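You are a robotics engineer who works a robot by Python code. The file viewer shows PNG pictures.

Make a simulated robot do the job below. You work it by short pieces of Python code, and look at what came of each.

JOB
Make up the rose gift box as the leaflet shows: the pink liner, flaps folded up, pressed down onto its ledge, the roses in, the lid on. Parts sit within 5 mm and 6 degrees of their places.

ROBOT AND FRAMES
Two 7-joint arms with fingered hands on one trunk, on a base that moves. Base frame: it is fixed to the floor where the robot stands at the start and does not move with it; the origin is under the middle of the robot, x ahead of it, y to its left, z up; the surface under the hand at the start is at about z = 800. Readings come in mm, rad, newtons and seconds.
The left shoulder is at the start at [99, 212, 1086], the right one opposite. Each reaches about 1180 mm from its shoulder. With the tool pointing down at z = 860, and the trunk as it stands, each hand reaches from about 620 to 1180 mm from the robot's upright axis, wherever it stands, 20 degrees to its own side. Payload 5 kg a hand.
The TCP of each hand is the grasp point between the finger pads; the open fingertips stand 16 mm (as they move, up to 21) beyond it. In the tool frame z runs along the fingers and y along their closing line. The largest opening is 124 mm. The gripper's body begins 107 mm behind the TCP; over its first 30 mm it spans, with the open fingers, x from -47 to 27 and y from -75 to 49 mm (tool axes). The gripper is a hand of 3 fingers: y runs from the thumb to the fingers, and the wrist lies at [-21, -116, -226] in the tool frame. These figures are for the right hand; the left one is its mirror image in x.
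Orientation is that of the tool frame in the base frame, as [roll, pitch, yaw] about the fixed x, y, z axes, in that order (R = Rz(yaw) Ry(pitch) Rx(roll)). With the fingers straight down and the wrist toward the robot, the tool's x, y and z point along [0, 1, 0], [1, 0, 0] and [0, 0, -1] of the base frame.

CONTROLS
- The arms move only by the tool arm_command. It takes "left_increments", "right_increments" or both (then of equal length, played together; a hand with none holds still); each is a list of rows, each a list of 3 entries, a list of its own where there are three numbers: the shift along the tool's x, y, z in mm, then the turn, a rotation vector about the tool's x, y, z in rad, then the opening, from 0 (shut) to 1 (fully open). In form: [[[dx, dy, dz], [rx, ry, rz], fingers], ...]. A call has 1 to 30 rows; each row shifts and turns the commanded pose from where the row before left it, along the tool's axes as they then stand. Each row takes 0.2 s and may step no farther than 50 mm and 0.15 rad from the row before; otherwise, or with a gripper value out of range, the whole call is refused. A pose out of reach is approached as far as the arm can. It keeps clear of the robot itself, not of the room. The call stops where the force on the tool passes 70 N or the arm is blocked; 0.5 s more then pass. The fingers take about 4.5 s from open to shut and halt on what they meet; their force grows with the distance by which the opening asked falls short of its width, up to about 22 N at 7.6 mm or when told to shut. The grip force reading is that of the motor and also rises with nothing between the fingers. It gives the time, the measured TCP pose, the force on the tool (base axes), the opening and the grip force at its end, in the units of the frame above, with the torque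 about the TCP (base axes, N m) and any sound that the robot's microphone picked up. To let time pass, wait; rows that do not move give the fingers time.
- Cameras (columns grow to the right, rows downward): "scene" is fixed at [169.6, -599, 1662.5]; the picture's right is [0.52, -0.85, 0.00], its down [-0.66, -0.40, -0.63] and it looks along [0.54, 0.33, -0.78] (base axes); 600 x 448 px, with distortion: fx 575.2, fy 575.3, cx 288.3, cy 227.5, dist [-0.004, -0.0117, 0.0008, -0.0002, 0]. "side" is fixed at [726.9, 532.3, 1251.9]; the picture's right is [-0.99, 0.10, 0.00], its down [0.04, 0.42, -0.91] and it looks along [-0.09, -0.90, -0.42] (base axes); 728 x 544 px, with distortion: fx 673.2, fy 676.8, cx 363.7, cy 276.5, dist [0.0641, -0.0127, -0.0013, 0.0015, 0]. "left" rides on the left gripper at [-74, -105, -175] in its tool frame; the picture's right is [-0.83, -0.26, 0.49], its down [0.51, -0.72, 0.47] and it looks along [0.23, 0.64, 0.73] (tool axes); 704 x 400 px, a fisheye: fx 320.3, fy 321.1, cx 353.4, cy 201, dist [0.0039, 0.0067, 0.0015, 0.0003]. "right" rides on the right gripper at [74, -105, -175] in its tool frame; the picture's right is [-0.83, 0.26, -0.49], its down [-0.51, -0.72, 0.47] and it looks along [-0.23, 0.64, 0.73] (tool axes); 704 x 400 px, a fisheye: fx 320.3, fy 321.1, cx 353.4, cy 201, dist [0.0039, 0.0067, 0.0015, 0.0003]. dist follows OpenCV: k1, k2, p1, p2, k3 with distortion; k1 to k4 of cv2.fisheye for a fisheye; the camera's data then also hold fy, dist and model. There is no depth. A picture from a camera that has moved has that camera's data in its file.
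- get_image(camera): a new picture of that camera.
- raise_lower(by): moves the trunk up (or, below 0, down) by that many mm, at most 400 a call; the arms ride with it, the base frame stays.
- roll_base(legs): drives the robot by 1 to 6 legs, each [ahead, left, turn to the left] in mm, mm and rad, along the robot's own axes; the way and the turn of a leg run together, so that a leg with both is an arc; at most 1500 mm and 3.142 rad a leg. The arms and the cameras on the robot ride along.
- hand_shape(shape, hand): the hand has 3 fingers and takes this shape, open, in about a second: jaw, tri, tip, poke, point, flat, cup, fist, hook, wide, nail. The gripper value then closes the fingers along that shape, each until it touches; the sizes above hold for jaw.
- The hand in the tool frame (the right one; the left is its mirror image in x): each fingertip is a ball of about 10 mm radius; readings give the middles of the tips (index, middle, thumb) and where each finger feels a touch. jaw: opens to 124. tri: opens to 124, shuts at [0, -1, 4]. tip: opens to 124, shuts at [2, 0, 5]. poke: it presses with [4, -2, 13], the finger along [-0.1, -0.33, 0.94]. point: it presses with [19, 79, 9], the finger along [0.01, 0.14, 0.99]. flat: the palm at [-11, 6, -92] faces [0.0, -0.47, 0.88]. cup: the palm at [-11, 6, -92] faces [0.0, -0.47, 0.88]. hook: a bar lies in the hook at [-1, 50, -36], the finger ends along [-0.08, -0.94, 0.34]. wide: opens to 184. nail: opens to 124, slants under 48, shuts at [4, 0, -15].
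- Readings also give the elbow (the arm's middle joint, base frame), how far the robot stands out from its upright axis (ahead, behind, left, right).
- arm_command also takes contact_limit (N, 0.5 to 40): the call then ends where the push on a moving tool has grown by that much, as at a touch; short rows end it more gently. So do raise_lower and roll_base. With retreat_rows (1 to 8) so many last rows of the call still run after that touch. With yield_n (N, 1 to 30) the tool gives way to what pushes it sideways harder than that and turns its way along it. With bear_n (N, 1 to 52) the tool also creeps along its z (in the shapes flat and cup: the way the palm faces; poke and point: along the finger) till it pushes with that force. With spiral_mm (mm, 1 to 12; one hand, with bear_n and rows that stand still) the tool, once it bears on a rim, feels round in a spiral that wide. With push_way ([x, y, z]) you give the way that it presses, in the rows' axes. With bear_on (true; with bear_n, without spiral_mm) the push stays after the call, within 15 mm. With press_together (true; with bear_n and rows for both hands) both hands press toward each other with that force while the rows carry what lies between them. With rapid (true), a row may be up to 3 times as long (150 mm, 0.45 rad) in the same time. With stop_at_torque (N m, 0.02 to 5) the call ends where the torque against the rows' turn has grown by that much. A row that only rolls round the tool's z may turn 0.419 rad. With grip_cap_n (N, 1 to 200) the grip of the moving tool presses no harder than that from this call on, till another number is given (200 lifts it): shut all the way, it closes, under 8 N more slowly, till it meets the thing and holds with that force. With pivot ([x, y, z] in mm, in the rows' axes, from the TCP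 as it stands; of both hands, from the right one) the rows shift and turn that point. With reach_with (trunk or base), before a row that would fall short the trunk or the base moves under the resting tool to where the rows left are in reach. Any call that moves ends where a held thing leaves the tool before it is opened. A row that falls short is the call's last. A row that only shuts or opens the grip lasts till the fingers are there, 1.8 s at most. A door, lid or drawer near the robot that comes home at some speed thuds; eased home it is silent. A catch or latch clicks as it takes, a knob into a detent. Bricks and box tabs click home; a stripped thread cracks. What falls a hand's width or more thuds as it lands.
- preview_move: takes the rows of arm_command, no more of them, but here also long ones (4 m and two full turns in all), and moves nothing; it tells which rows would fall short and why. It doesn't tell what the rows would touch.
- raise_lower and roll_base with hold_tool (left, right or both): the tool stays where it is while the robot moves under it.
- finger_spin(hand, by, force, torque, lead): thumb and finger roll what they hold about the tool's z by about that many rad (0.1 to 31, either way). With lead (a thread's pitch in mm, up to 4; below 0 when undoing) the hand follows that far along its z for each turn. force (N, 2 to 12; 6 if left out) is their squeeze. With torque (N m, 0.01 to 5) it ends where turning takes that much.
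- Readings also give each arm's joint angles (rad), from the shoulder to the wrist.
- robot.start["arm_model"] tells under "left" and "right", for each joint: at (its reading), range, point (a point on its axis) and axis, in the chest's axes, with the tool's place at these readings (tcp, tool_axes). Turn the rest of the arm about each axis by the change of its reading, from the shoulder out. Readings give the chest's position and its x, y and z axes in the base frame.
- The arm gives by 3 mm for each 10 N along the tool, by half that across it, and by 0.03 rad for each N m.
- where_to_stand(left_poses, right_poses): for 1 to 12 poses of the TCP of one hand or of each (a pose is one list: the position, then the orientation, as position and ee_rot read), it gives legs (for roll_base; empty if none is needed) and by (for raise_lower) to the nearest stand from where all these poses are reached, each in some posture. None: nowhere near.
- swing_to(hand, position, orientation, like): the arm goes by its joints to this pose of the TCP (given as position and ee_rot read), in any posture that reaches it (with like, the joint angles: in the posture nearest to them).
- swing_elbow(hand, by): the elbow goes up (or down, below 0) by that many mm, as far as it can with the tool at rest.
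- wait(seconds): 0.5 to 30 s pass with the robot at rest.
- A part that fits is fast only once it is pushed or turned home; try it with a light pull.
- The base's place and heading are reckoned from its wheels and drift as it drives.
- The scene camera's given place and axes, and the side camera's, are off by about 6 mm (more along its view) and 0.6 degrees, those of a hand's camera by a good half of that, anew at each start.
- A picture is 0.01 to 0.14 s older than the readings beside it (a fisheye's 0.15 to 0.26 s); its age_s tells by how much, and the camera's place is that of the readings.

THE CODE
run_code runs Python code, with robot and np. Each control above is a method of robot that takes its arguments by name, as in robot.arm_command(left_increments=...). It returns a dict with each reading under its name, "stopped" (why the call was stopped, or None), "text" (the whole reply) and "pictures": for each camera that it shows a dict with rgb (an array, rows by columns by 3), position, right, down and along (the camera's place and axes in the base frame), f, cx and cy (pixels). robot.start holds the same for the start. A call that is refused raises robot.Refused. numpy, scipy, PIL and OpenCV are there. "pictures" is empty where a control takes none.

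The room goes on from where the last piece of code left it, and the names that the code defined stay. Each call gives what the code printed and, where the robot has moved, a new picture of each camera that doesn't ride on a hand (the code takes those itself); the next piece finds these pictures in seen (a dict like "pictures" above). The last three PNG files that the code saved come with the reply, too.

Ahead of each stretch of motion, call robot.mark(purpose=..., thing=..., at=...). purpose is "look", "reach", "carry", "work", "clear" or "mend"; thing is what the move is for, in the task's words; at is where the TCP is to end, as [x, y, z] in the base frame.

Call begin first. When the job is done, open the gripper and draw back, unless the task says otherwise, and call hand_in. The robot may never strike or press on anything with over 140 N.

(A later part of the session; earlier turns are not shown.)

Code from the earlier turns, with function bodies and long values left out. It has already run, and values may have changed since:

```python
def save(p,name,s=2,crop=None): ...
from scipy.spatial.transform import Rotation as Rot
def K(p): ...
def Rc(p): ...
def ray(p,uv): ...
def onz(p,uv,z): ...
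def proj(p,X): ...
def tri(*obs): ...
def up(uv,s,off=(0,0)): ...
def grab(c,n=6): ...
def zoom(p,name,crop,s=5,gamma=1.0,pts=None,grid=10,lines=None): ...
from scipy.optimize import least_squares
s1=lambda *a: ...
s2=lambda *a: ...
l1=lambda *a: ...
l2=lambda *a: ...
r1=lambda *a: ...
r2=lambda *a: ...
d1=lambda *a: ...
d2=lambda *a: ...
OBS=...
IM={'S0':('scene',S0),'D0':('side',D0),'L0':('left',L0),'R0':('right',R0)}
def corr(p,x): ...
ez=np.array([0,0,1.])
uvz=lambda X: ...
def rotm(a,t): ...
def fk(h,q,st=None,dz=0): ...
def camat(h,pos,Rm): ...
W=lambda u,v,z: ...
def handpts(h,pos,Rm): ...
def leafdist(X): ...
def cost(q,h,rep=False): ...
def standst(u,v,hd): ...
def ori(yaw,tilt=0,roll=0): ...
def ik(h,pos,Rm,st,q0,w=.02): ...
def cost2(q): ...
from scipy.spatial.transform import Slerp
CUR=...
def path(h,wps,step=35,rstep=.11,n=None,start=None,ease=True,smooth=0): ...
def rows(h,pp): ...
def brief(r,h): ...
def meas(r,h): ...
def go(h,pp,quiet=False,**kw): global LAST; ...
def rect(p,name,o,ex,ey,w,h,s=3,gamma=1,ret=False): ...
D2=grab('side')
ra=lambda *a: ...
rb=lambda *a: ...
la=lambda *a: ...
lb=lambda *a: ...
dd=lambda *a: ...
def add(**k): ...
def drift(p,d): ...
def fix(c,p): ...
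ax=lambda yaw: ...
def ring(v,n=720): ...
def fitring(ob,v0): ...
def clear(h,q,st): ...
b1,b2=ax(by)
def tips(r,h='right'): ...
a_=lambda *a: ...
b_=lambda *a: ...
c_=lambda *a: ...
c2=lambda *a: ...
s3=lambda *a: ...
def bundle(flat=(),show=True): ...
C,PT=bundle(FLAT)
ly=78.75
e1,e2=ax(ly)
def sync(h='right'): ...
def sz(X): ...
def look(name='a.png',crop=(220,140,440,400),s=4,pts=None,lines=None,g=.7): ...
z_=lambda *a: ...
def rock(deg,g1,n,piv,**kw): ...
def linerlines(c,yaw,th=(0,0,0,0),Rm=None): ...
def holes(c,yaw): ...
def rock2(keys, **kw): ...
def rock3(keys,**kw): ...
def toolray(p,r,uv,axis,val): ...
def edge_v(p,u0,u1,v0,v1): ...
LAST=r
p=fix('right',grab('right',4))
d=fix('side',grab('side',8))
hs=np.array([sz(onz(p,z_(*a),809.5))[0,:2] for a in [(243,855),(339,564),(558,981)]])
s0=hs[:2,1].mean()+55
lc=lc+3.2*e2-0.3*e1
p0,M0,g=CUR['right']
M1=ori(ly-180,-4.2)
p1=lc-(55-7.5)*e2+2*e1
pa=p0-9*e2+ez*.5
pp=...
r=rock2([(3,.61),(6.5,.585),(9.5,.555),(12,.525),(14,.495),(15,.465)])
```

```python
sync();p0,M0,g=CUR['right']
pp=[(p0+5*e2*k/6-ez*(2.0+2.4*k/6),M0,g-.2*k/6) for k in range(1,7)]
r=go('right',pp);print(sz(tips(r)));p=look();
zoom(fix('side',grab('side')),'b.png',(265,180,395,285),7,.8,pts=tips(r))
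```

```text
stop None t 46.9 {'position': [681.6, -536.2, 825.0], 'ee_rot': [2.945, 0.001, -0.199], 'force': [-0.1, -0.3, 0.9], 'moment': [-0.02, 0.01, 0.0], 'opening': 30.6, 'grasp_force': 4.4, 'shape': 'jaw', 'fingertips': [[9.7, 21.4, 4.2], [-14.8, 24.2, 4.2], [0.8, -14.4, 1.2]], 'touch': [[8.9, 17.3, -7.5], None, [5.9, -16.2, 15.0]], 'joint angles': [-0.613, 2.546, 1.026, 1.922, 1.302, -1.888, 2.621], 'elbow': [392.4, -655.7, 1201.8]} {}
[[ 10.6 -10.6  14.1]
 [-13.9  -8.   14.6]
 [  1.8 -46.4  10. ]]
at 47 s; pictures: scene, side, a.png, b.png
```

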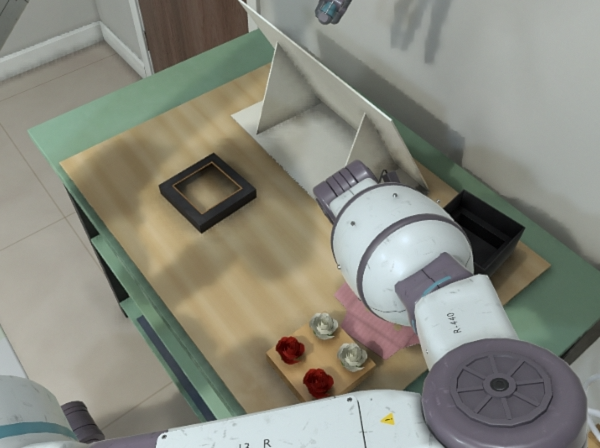

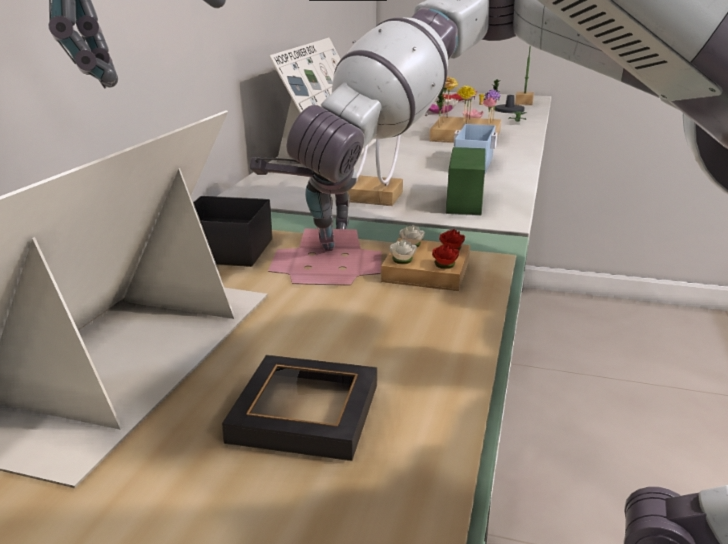

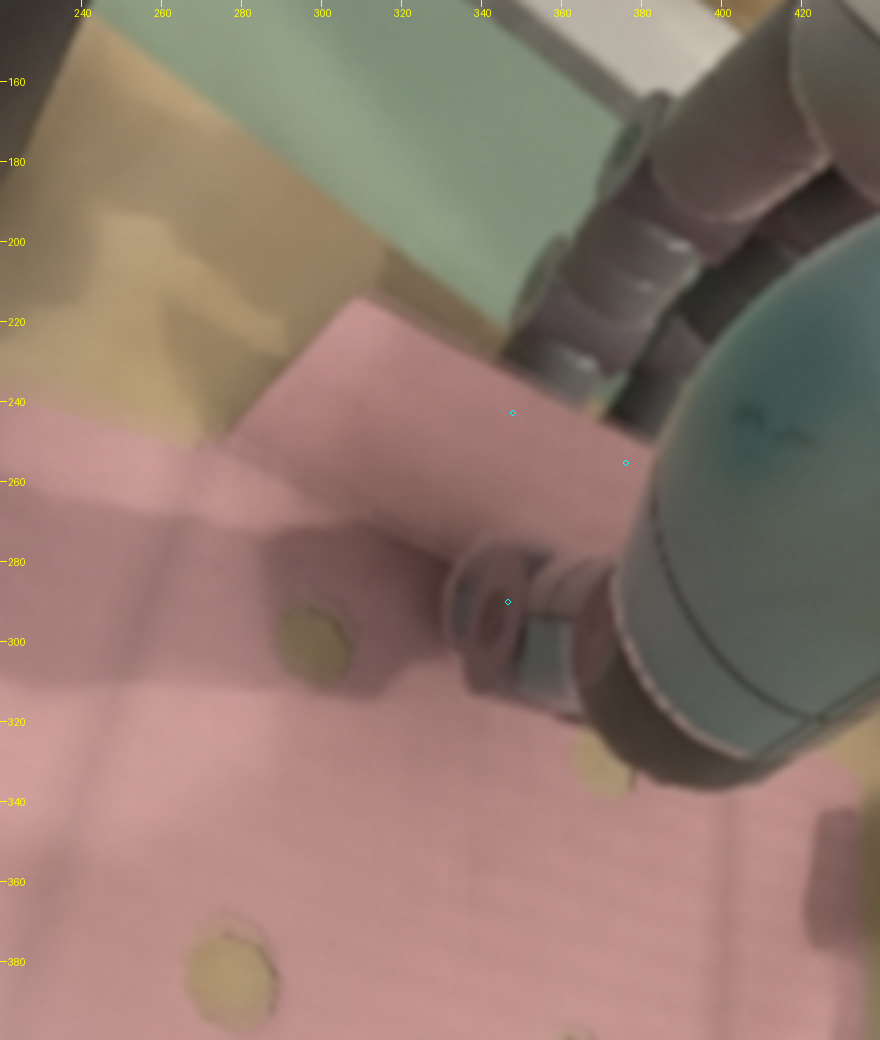

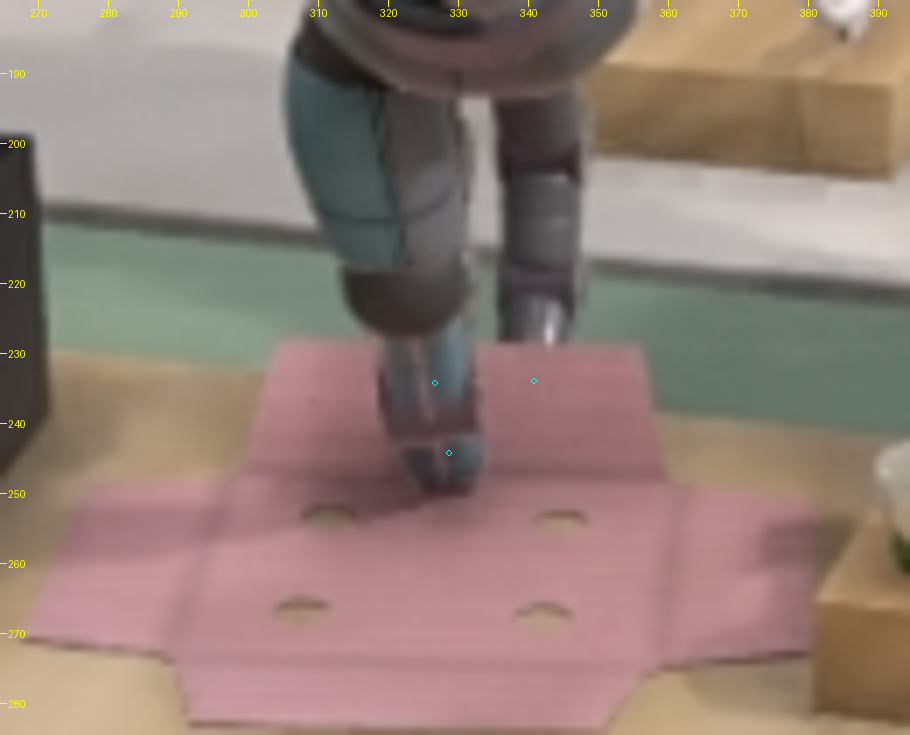

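```python
sync();p0,M0,g=CUR['right']
M1=ori(ly-180,6)
pp=path('right',[(p0-3*e2+3*e1+ez*2.0,M1,0.)],n=6,ease=False);pp+=[pp[-1]]
r=go('right',pp,grip_cap_n=200);print(sz(tips(r)));p=look(crop=(140,140,440,400));
zoom(fix('side',grab('side')),'b.png',(255,180,395,300),7,.8,pts=tips(r))
```

```text
stop None t 49.2 {'position': [683.4, -538.9, 829.6], 'ee_rot': [3.043, 0.0, -0.191], 'force': [-1.3, -0.2, 2.3], 'moment': [0.0, -0.01, 0.03], 'opening': 11.2, 'grasp_force': 21.9, 'shape': 'jaw', 'fingertips': [[8.2, 12.0, 2.8], [-16.2, 14.7, 2.8], [0.5, -4.3, -0.3]], 'touch': [[7.1, 5.1, 0.0], [-17.1, 7.9, 0.1], [1.9, 2.8, 2.7]], 'joint angles': [-0.606, 2.494, 1.052, 1.922, 1.323, -1.826, 2.573], 'elbow': [371.8, -667.2, 1201.1]} {}
[[ 11.6 -18.   17. ]
 [-12.8 -15.2  17.3]
 [  3.8 -34.5  18.5]]
at 49 s; pictures: scene, side, a.png, b.png
```

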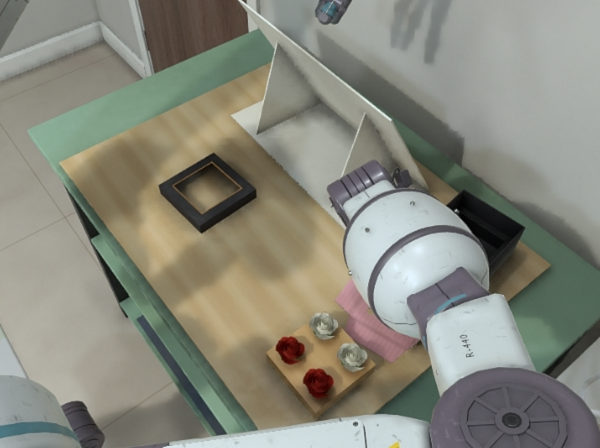

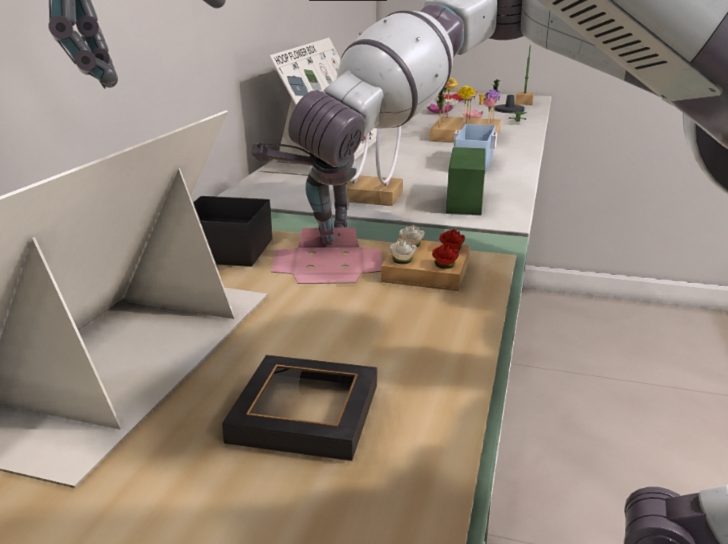

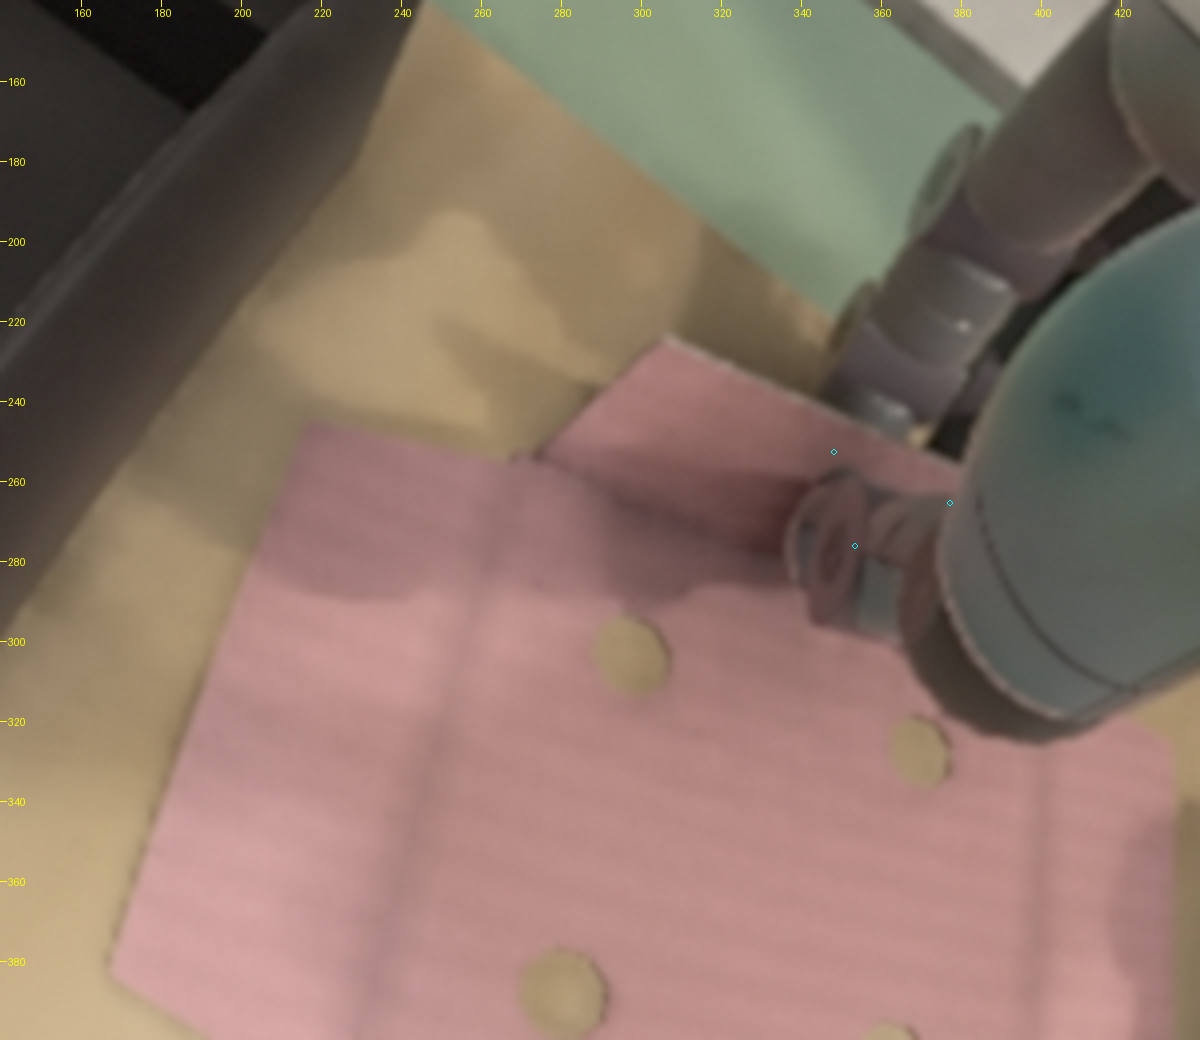

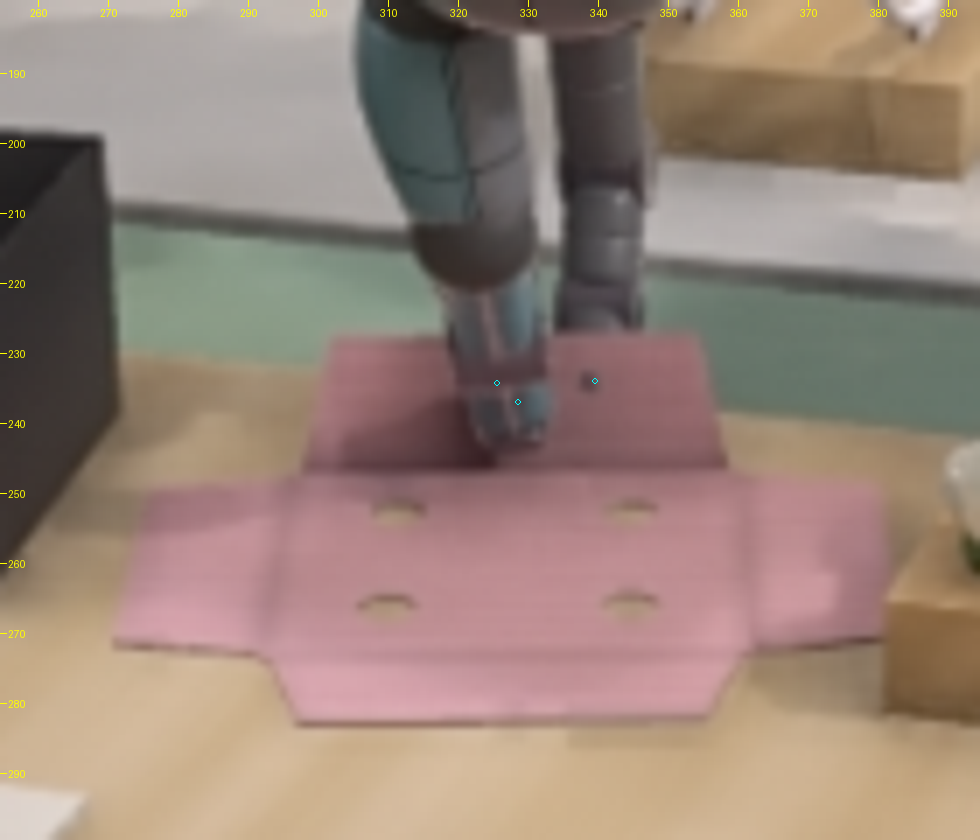

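```python
sync();p0,M0,g=CUR['right']
bc=np.mean([PT[k] for k in('boxFL','boxFR','boxNL','boxNR')],0);print(bc)
robot.mark(purpose='carry',thing='pink liner',at=(bc-55*b2+ez*22).tolist())
r=go('right',path('right',[(p0+ez*25+e1*2-e2*3,ori(ly-181,3)),(p0+ez*115+e1*4-e2*12,ori(ly-187,-4))],step=18,smooth=1),grip_cap_n=14)
p=look(crop=(0,60,480,400),s=3);d=fix('side',grab('side'))
zoom(d,'b.png',(185,120,485,300),4.5,.8,pts=tips(r))
```

```text
[ 858.7 -541.   883.6]
stop None t 51.4 {'position': [685.4, -551.4, 943.5], 'ee_rot': [-3.077, 0.003, -0.32], 'force': [-0.5, 0.3, -0.5], 'moment': [-0.02, 0.0, -0.01], 'opening': 7.7, 'grasp_force': 14.0, 'shape': 'jaw', 'fingertips': [[8.9, 12.0, 4.5], [-15.1, 13.6, 3.9], [1.1, -4.9, 0.8]], 'touch': [[7.3, 4.4, 2.3], [-16.2, 5.0, 2.6], [1.7, 3.6, 3.0]], 'joint angles': [-0.464, 2.417, 1.145, 1.848, 1.55, -1.864, 2.501], 'elbow': [324.8, -679.0, 1243.3]} {}
at 51 s; pictures: scene, side, a.png, b.png
```

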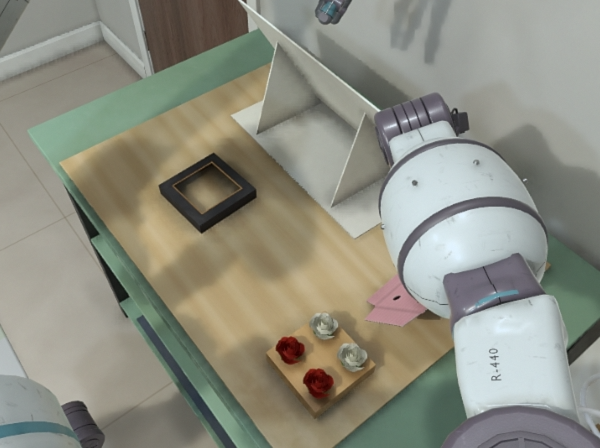

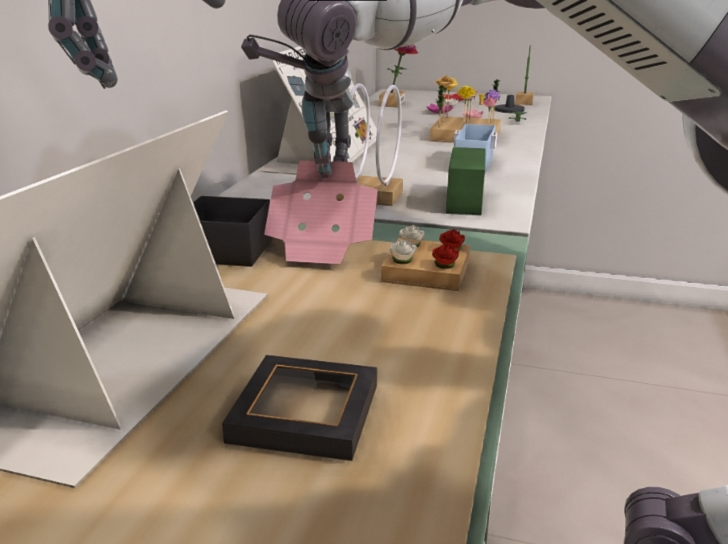

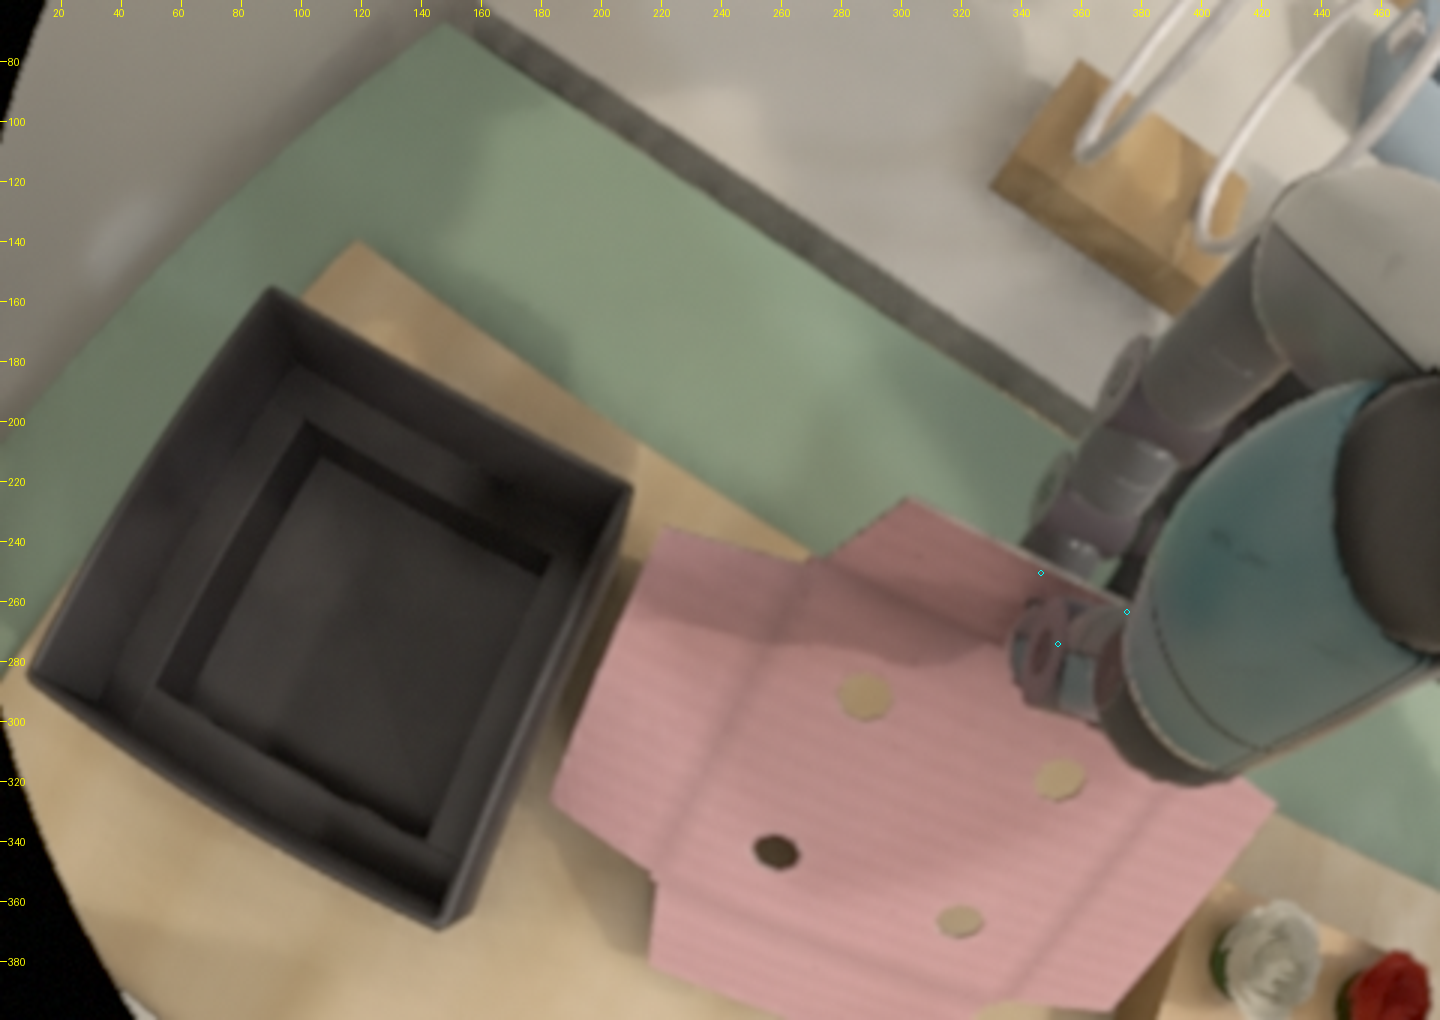

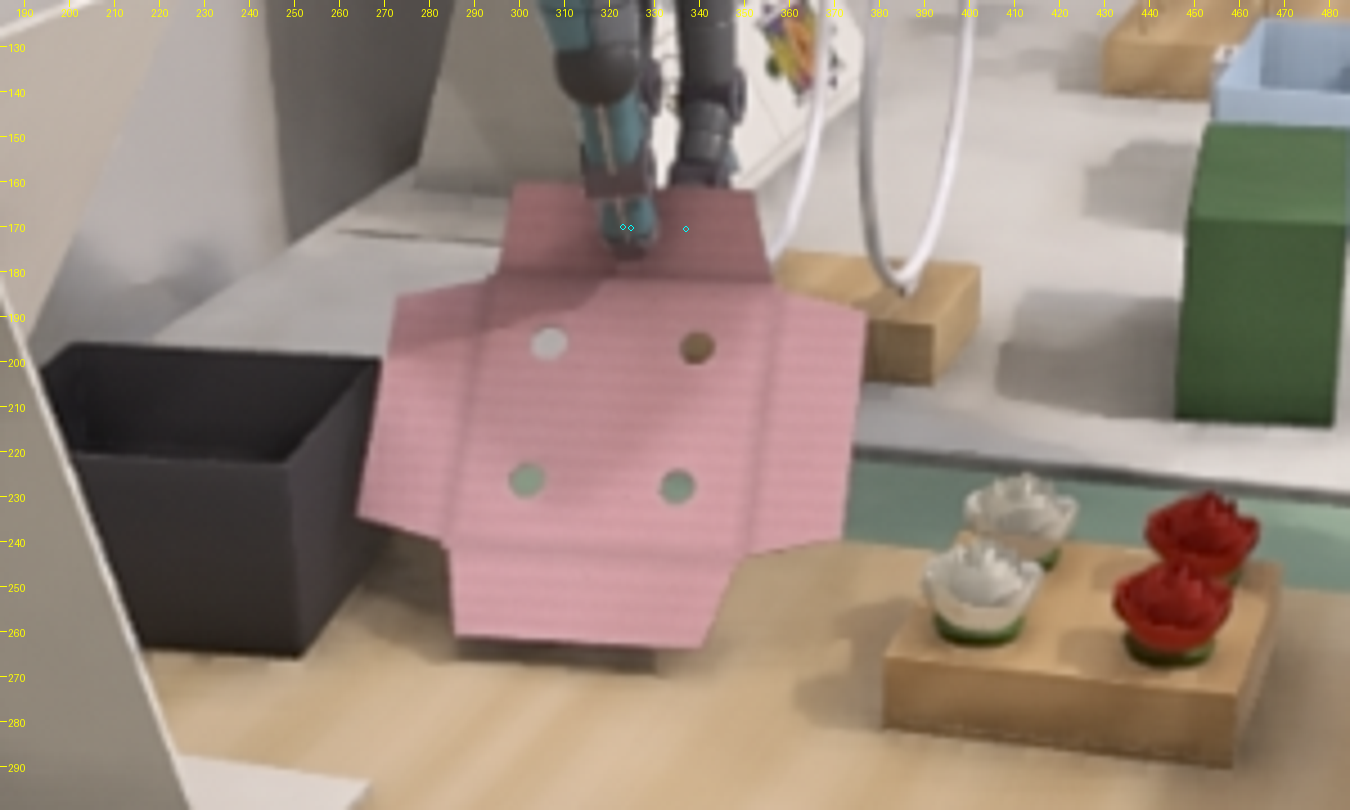

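```python
R6=p;r6_=LAST
A=lambda *a:up(a,3,(0,60));B=lambda *a:up(a,4.5,(185,120))
def lpt(n,th,hg=55):
    # liner frame: x far, y left, z up
    if n[0]=='h': return np.array([28 if n[1]=='F' else -28,28 if n[2]=='L' else -28,0.])
    o=dict(R=[0,-1,0],F=[1,0,0],L=[0,1,0],N=[-1,0,0]);a=np.radians(th['RFLN'.index(n[1])]);oo=np.array(o[n[1]],float)
    return hg*oo+(89.6-hg)*(np.cos(a)*oo+np.sin(a)*ez)+45.6*np.array(o[n[2].upper()])
def fitliner(ob,c0,rv0=(0,0,-.2),th0=50,free=False):
    def f(v):
        M=Rot.from_rotvec(v[3:6]).as_matrix();th=[v[6],v[8],v[8],v[8]]
        return np.r_[np.concatenate([proj(p,v[:3]+M@lpt(n,th,v[7]))[0]-uv for p,n,uv in ob]),(v[7]-55)*.5,(v[6]-th0)*.001,v[8]*(.001 if free else 1)]
    s=least_squares(f,np.r_[c0,rv0,th0,55,0]);v=s.x;M=Rot.from_rotvec(v[3:6]).as_matrix()
    print('centre',v[:3],'rpy',Rot.from_matrix(M).as_euler('xyz',degrees=True),'flap,hinge,others',v[6:],'rms',np.sqrt(np.mean(s.fun**2)).round(2));return v[:3],M,v[6]
obR=[(p,n,A(*a)) for n,a in dict(hFR=(865,696),hNR=(1060,779),hFL=(777,852),hNL=(960,921),fRf=(906,498),fFr=(666,527),fFl=(550,799),fLf=(647,964),fNr=(1278,804),fNl=(1112,1011)).items()]
obD=[(d,n,B(*a)) for n,a in dict(hFR=(549,344),hNR=(697,347),hFL=(527,480),hNL=(677,486),fRf=(514,183),fRn=(753,190),fFr=(397,296),fFl=(357,514),fLf=(455,633),fLn=(700,647),fNr=(867,313),fNl=(841,538)).items()]
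for ob in (obR,obR+obD):
    c_l,M_l,th=fitliner(ob,[695,-510,890],(-.7,0,-.2));P_,M_=meas(LAST,'right')
    hinge_t=M_.T@(c_l-55*M_l[:,1]-P_);hax_t=M_.T@M_l[:,0];print(hinge_t,hax_t.round(3).tolist())
def boxpt(n,v):
    a,b=ax(v[3]);i=1 if n[0]=='F' else -1;j=1 if n[1]=='L' else -1
    return v[:3]+v[4]*(i*a+j*b)-(ez*v[5] if len(n)>2 else 0)
def fitbox(ob,z=None):
    f=lambda v:np.r_[np.concatenate([proj(p,boxpt(n,v))[0]-uv for p,n,uv in ob]),(v[2]-v[5]-808.3)*2,(v[5]-74)*.5]
    s=least_squares(f,np.r_[bc,76.6,62,74]);print(s.x,np.sqrt(np.mean(s.fun**2)).round(2));return s.x
ob6=[(p,n,A(*a)) for n,a in dict(FR=(271,283),NR=(636,488),NL=(441,933),FL=(23,677),NLb=(471,912)).items()]
fitbox(ob6)
def oldbox(i): return [(fix(IM[j][0],IM[j][1]),k[3:],uv) for k in OBS if k.startswith('box') for j,uv in OBS[k] if j in i]
fitbox(oldbox(['R3']));fitbox(oldbox(['S0','D0']));BX=fitbox(oldbox(['S0','D0','R3'])+ob6)
b1,b2=ax(BX[3]);rect(p,'a.png',BX[:3]+75*b1+75*b2,-b2,-b1,150,150,8,.5)
```

```text
centre [ 696.9 -511.1  882.6] rpy [-44.7   1.5 -15.8] flap,hinge,others [33.3 55.   0.3] rms 0.37
[ 1.1 -1.4 22.4] [0.999, -0.043, 0.026]
centre [ 697.3 -511.   883.9] rpy [-44.7   1.3 -15.7] flap,hinge,others [34.3 55.1  0.3] rms 0.39
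[ 1.4 -1.7 21.1] [0.999, -0.045, 0.023]
[ 858.2 -540.4  882.9   76.5   62.    74.6] 0.56
[ 859.7 -541.4  882.5   76.6   62.6   74.2] 0.25
[ 858.8 -541.4  883.7   76.6   61.7   75. ] 0.59
[ 858.5 -540.7  883.8   76.6   61.9   74.9] 0.69
at 51 s; pictures: a.png
```

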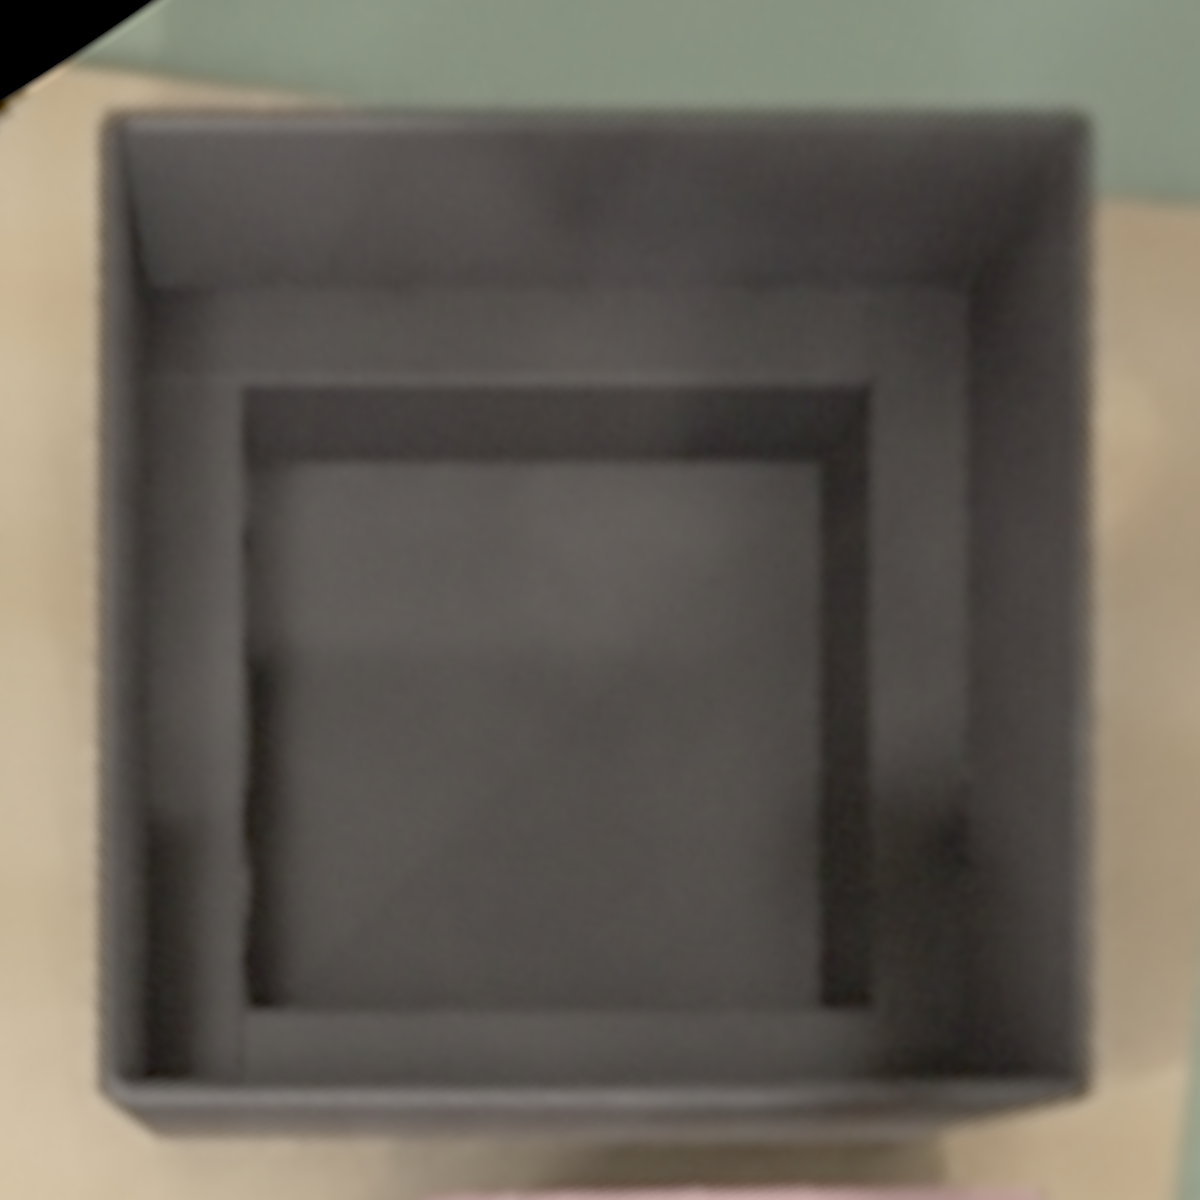

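```python
bc=BX[:3].copy();by=BX[3]
sync();p0,M0,g=CUR['right']
Mb=np.c_[b1,b2,ez];Mt=Mb@rotm([1,0,0],np.radians(-3))@M_l.T@M0
hg=bc-55*b2+ez*1.5
def at_h(h,M): return h-M@hinge_t
h0=p0+M0@hinge_t;sl=Slerp([0,1],Rot.from_matrix([M0,Mt]));Ma=sl(.8).as_matrix()
pp=path('right',[(at_h(h0+ez*15-b2*5,Ma),Ma),(at_h(hg+ez*35-b1*25,Mt),Mt),(at_h(hg+ez*12,Mt),Mt)],step=25,rstep=.1,smooth=1)
q=np.array(LAST['right_joint angles'])
for a in pp[::3]+pp[-1:]:
    q,e,m,el=ik('right',a[0],a[1],LAST,q,w=.003);Ml=a[1]@M0.T@M_l;cc=a[0]+a[1]@M0.T@(c_l-p0);ff=cc+Ml@[90,46,0];lf=cc+Ml@[46,90,0]
    print(round(e,1),clear('right',q,LAST),round((ff-bc)@b1),round(ff[2]),round((lf-bc)@b1),round(lf[2]))
t=robot.preview_move(right_increments=rows('right',pp))['text'];print(t)
```

```text
0.0 {'leaf': 110, 'hoop': 122, 'green': 219, 'wall': 216, 'low': 1127} -73 854 -117 826
0.0 {'leaf': 178, 'hoop': 98, 'green': 201, 'wall': 209, 'low': 1142} -73 887 -117 869
0.0 {'leaf': 205, 'hoop': 82, 'green': 201, 'wall': 186, 'low': 1133} -57 916 -101 909
0.0 {'leaf': 198, 'hoop': 102, 'green': 242, 'wall': 114, 'low': 1114} 13 916 -30 911
0.0 {'leaf': 201, 'hoop': 104, 'green': 229, 'wall': 48, 'low': 1091} 78 902 34 900
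0.0 {'leaf': 201, 'hoop': 98, 'green': 220, 'wall': 37, 'low': 1081} 90 892 46 890
every row is in reach
right fingertips at the last pose, as now bent (base frame): [[848.0, -617.0, 900.0], [824.0, -611.0, 900.0], [843.0, -606.0, 914.0]]
at 51 s; pictures: scene, side
```

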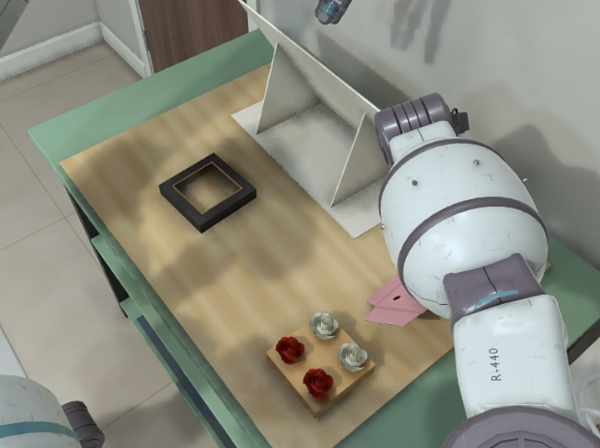

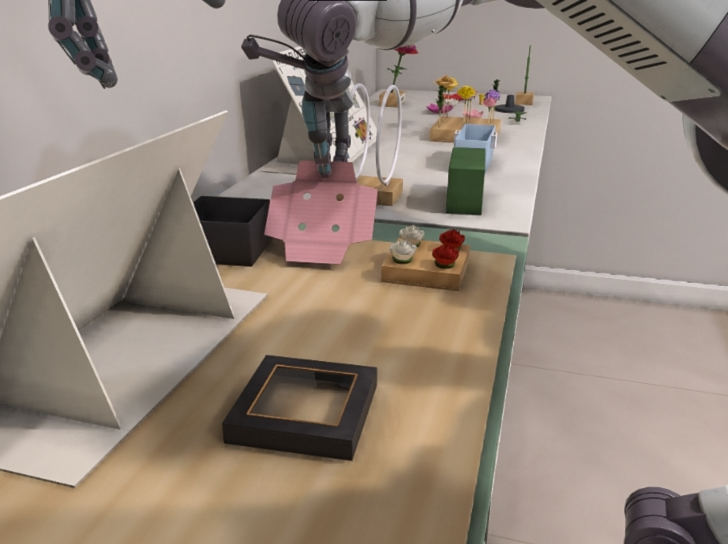

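```python
robot.mark(purpose='carry',thing='pink liner',at=at_h(hg,Mt).tolist())
r=go('right',pp)
def sq(c,yaw,h): a,b=ax(yaw);P_=[c+h*(i*a+j*b) for i,j in((1,1),(1,-1),(-1,-1),(-1,1))];return list(zip(P_,P_[1:]+P_[:1]))
p=look(crop=(140,160,480,400),s=4,lines=sq(bc,by,62));d=fix('side',grab('side'))
zoom(d,'b.png',(175,140,315,280),7,.7,pts=tips(r),lines=sq(bc,by,62));l=fix('left',grab('left',3));zoom(l,'c.png',(560,30,704,250),5,.7)
```

```text
stop None t 54.6 {'position': [841.0, -609.4, 911.7], 'ee_rot': [-2.346, 0.018, -0.28], 'force': [0.7, -0.7, -0.5], 'moment': [-0.03, 0.01, 0.03], 'opening': 7.7, 'grasp_force': 14.0, 'shape': 'jaw', 'fingertips': [[8.9, 12.0, 4.5], [-15.2, 13.2, 3.7], [1.1, -4.9, 0.8]], 'touch': [[9.3, 4.3, 3.2], [-16.1, 4.9, 2.5], [2.3, 3.5, 3.7]], 'joint angles': [-0.724, 2.435, 1.33, 1.208, 1.904, -1.501, 1.932], 'elbow': [361.0, -684.8, 1160.3]} {}
at 55 s; pictures: scene, side, a.png, b.png, c.png
```

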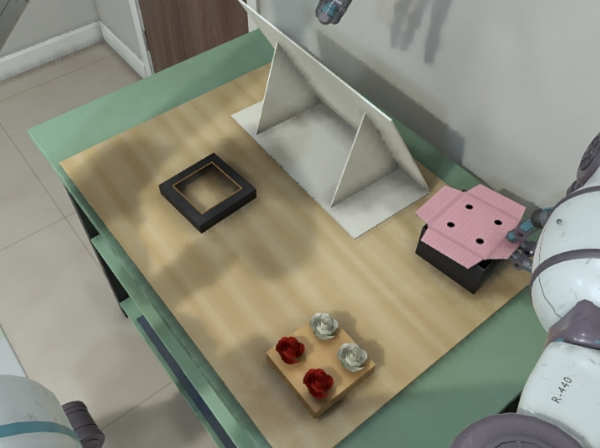

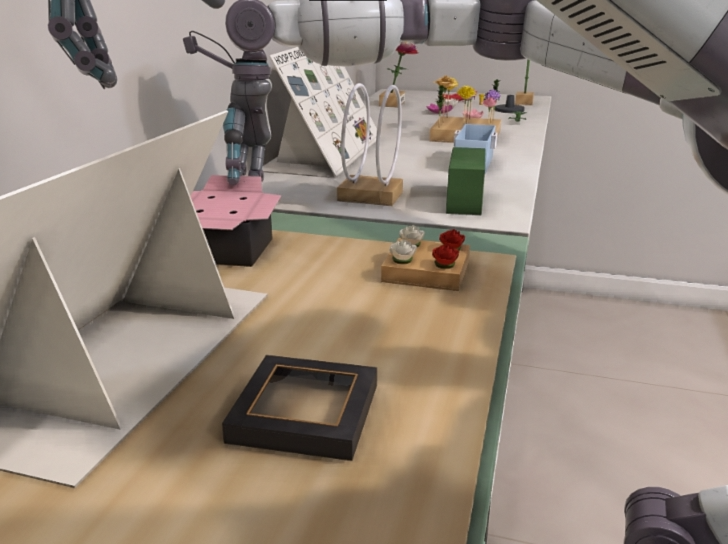

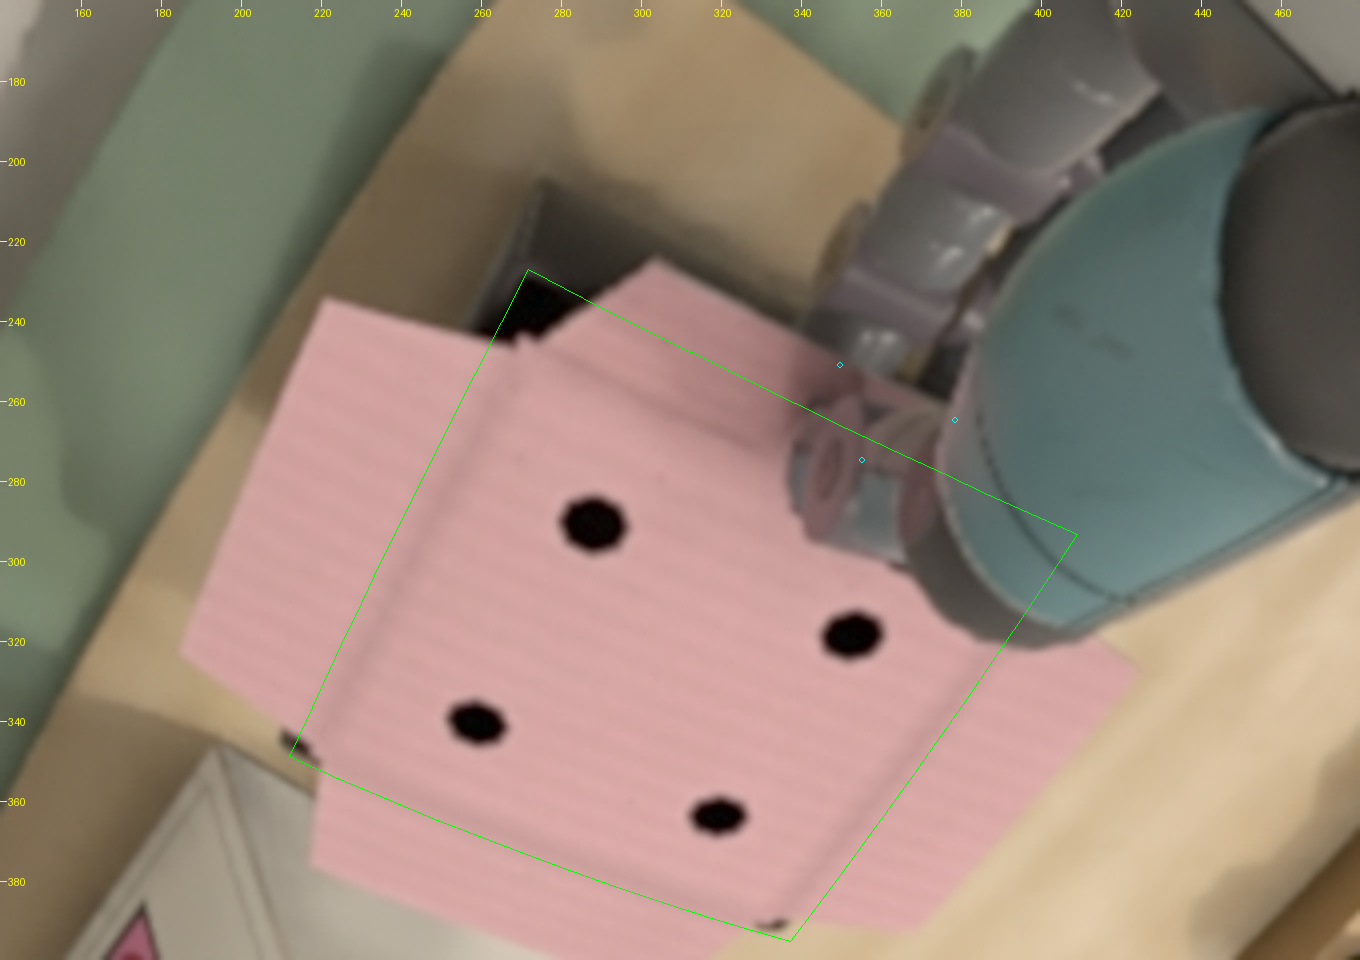

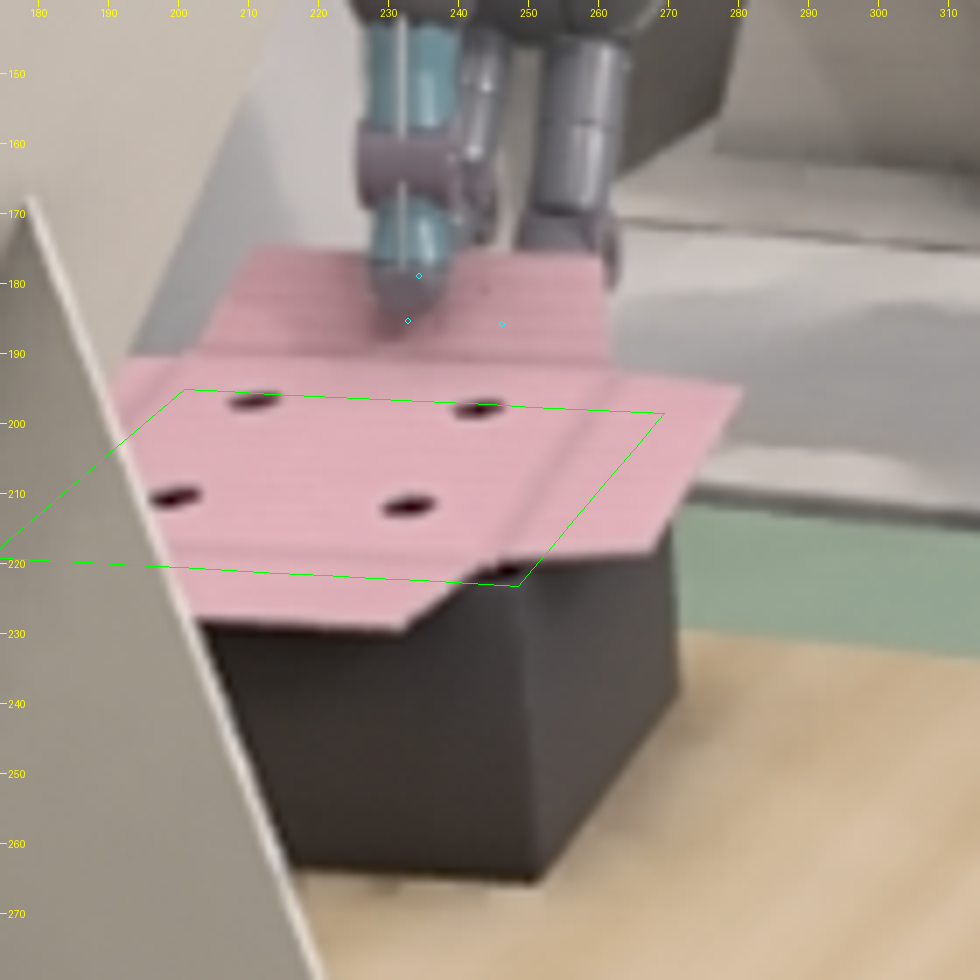

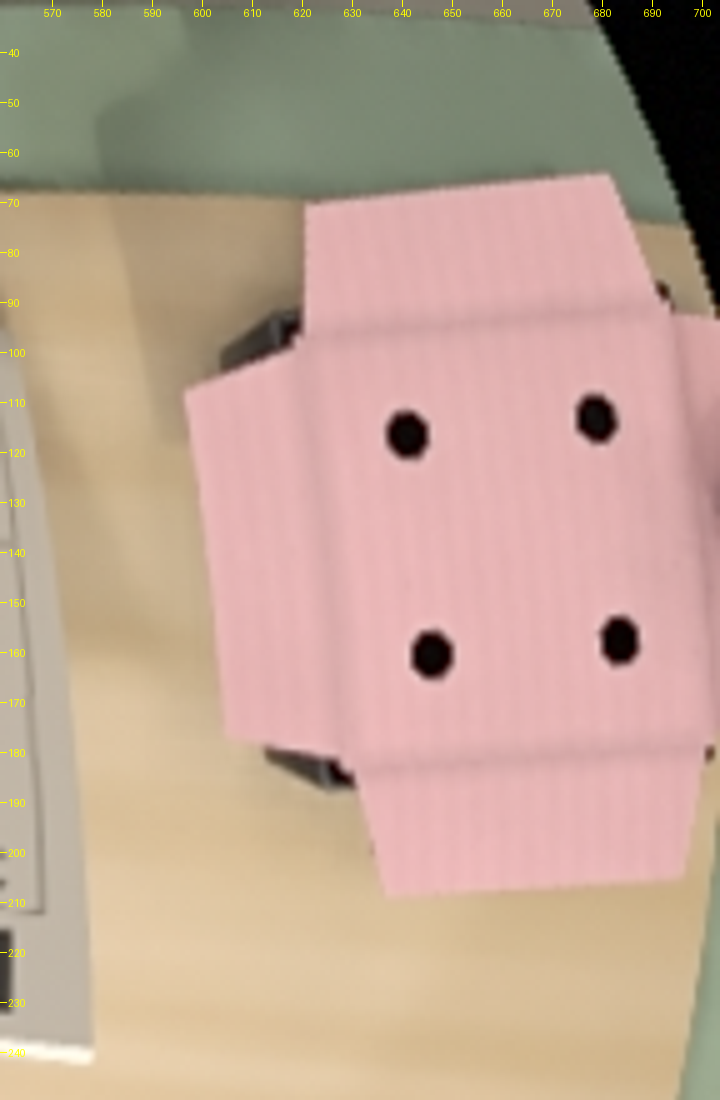

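```python
def blob(p,uv,rad=7):
    a=np.asarray(p['rgb'],float)[...,0];uv=np.array(uv,float)
    for _ in range(3):
        u,v=np.round(uv).astype(int);w=a[v-rad:v+rad+1,u-rad:u+rad+1];yy,xx=np.mgrid[v-rad:v+rad+1,u-rad:u+rad+1]
        k=np.clip(np.percentile(w,70)*.8-w,0,None)*(np.hypot(xx-uv[0],yy-uv[1])<=rad);uv=np.array([(k*xx).sum(),(k*yy).sum()])/k.sum()
    return uv
HN=['hFL','hFR','hNL','hNR']
def holeobs(p,c,yaw,rad=7,names=HN): return [(p,n,blob(p,uv,rad)) for n,uv in zip(HN,proj(p,holes(c,yaw))) if n in names]
s=fix('scene',grab('scene'));B=lambda *a:up(a,7,(175,140))
ob=holeobs(s,bc+10*ez,by)+holeobs(d,bc+10*ez,by,5,['hFR','hNL','hNR'])+[(d,'fLn',B(404,628)),(d,'fNr',B(745,387)),(d,'fNl',B(652,549)),(d,'fRf',B(256,243))]
c_l,M_l,th=fitliner(ob,bc+10*ez,th0=35);print(Mb.T@(c_l-bc))
for nm,i in(('scene','S0'),('side','D0')): print(nm,np.mean([uv-proj(q,boxpt(n,BX))[0] for q,n,uv in oldbox([i])],0).round(2).tolist())
zoom(s,'a.png',(400,170,560,310),7,.7,lines=sq(bc,by,62),pts=[c_l+M_l@lpt(n,[0]*4) for n in HN])
```

```text
centre [ 860.2 -539.3  891.8] rpy [ -5.6   0.7 -13.1] flap,hinge,others [29.  54.9  0.1] rms 0.15
[1.3 1.7 8. ]
scene [0.36, -0.15]
side [-0.06, -0.52]
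at 55 s; pictures: a.png
```

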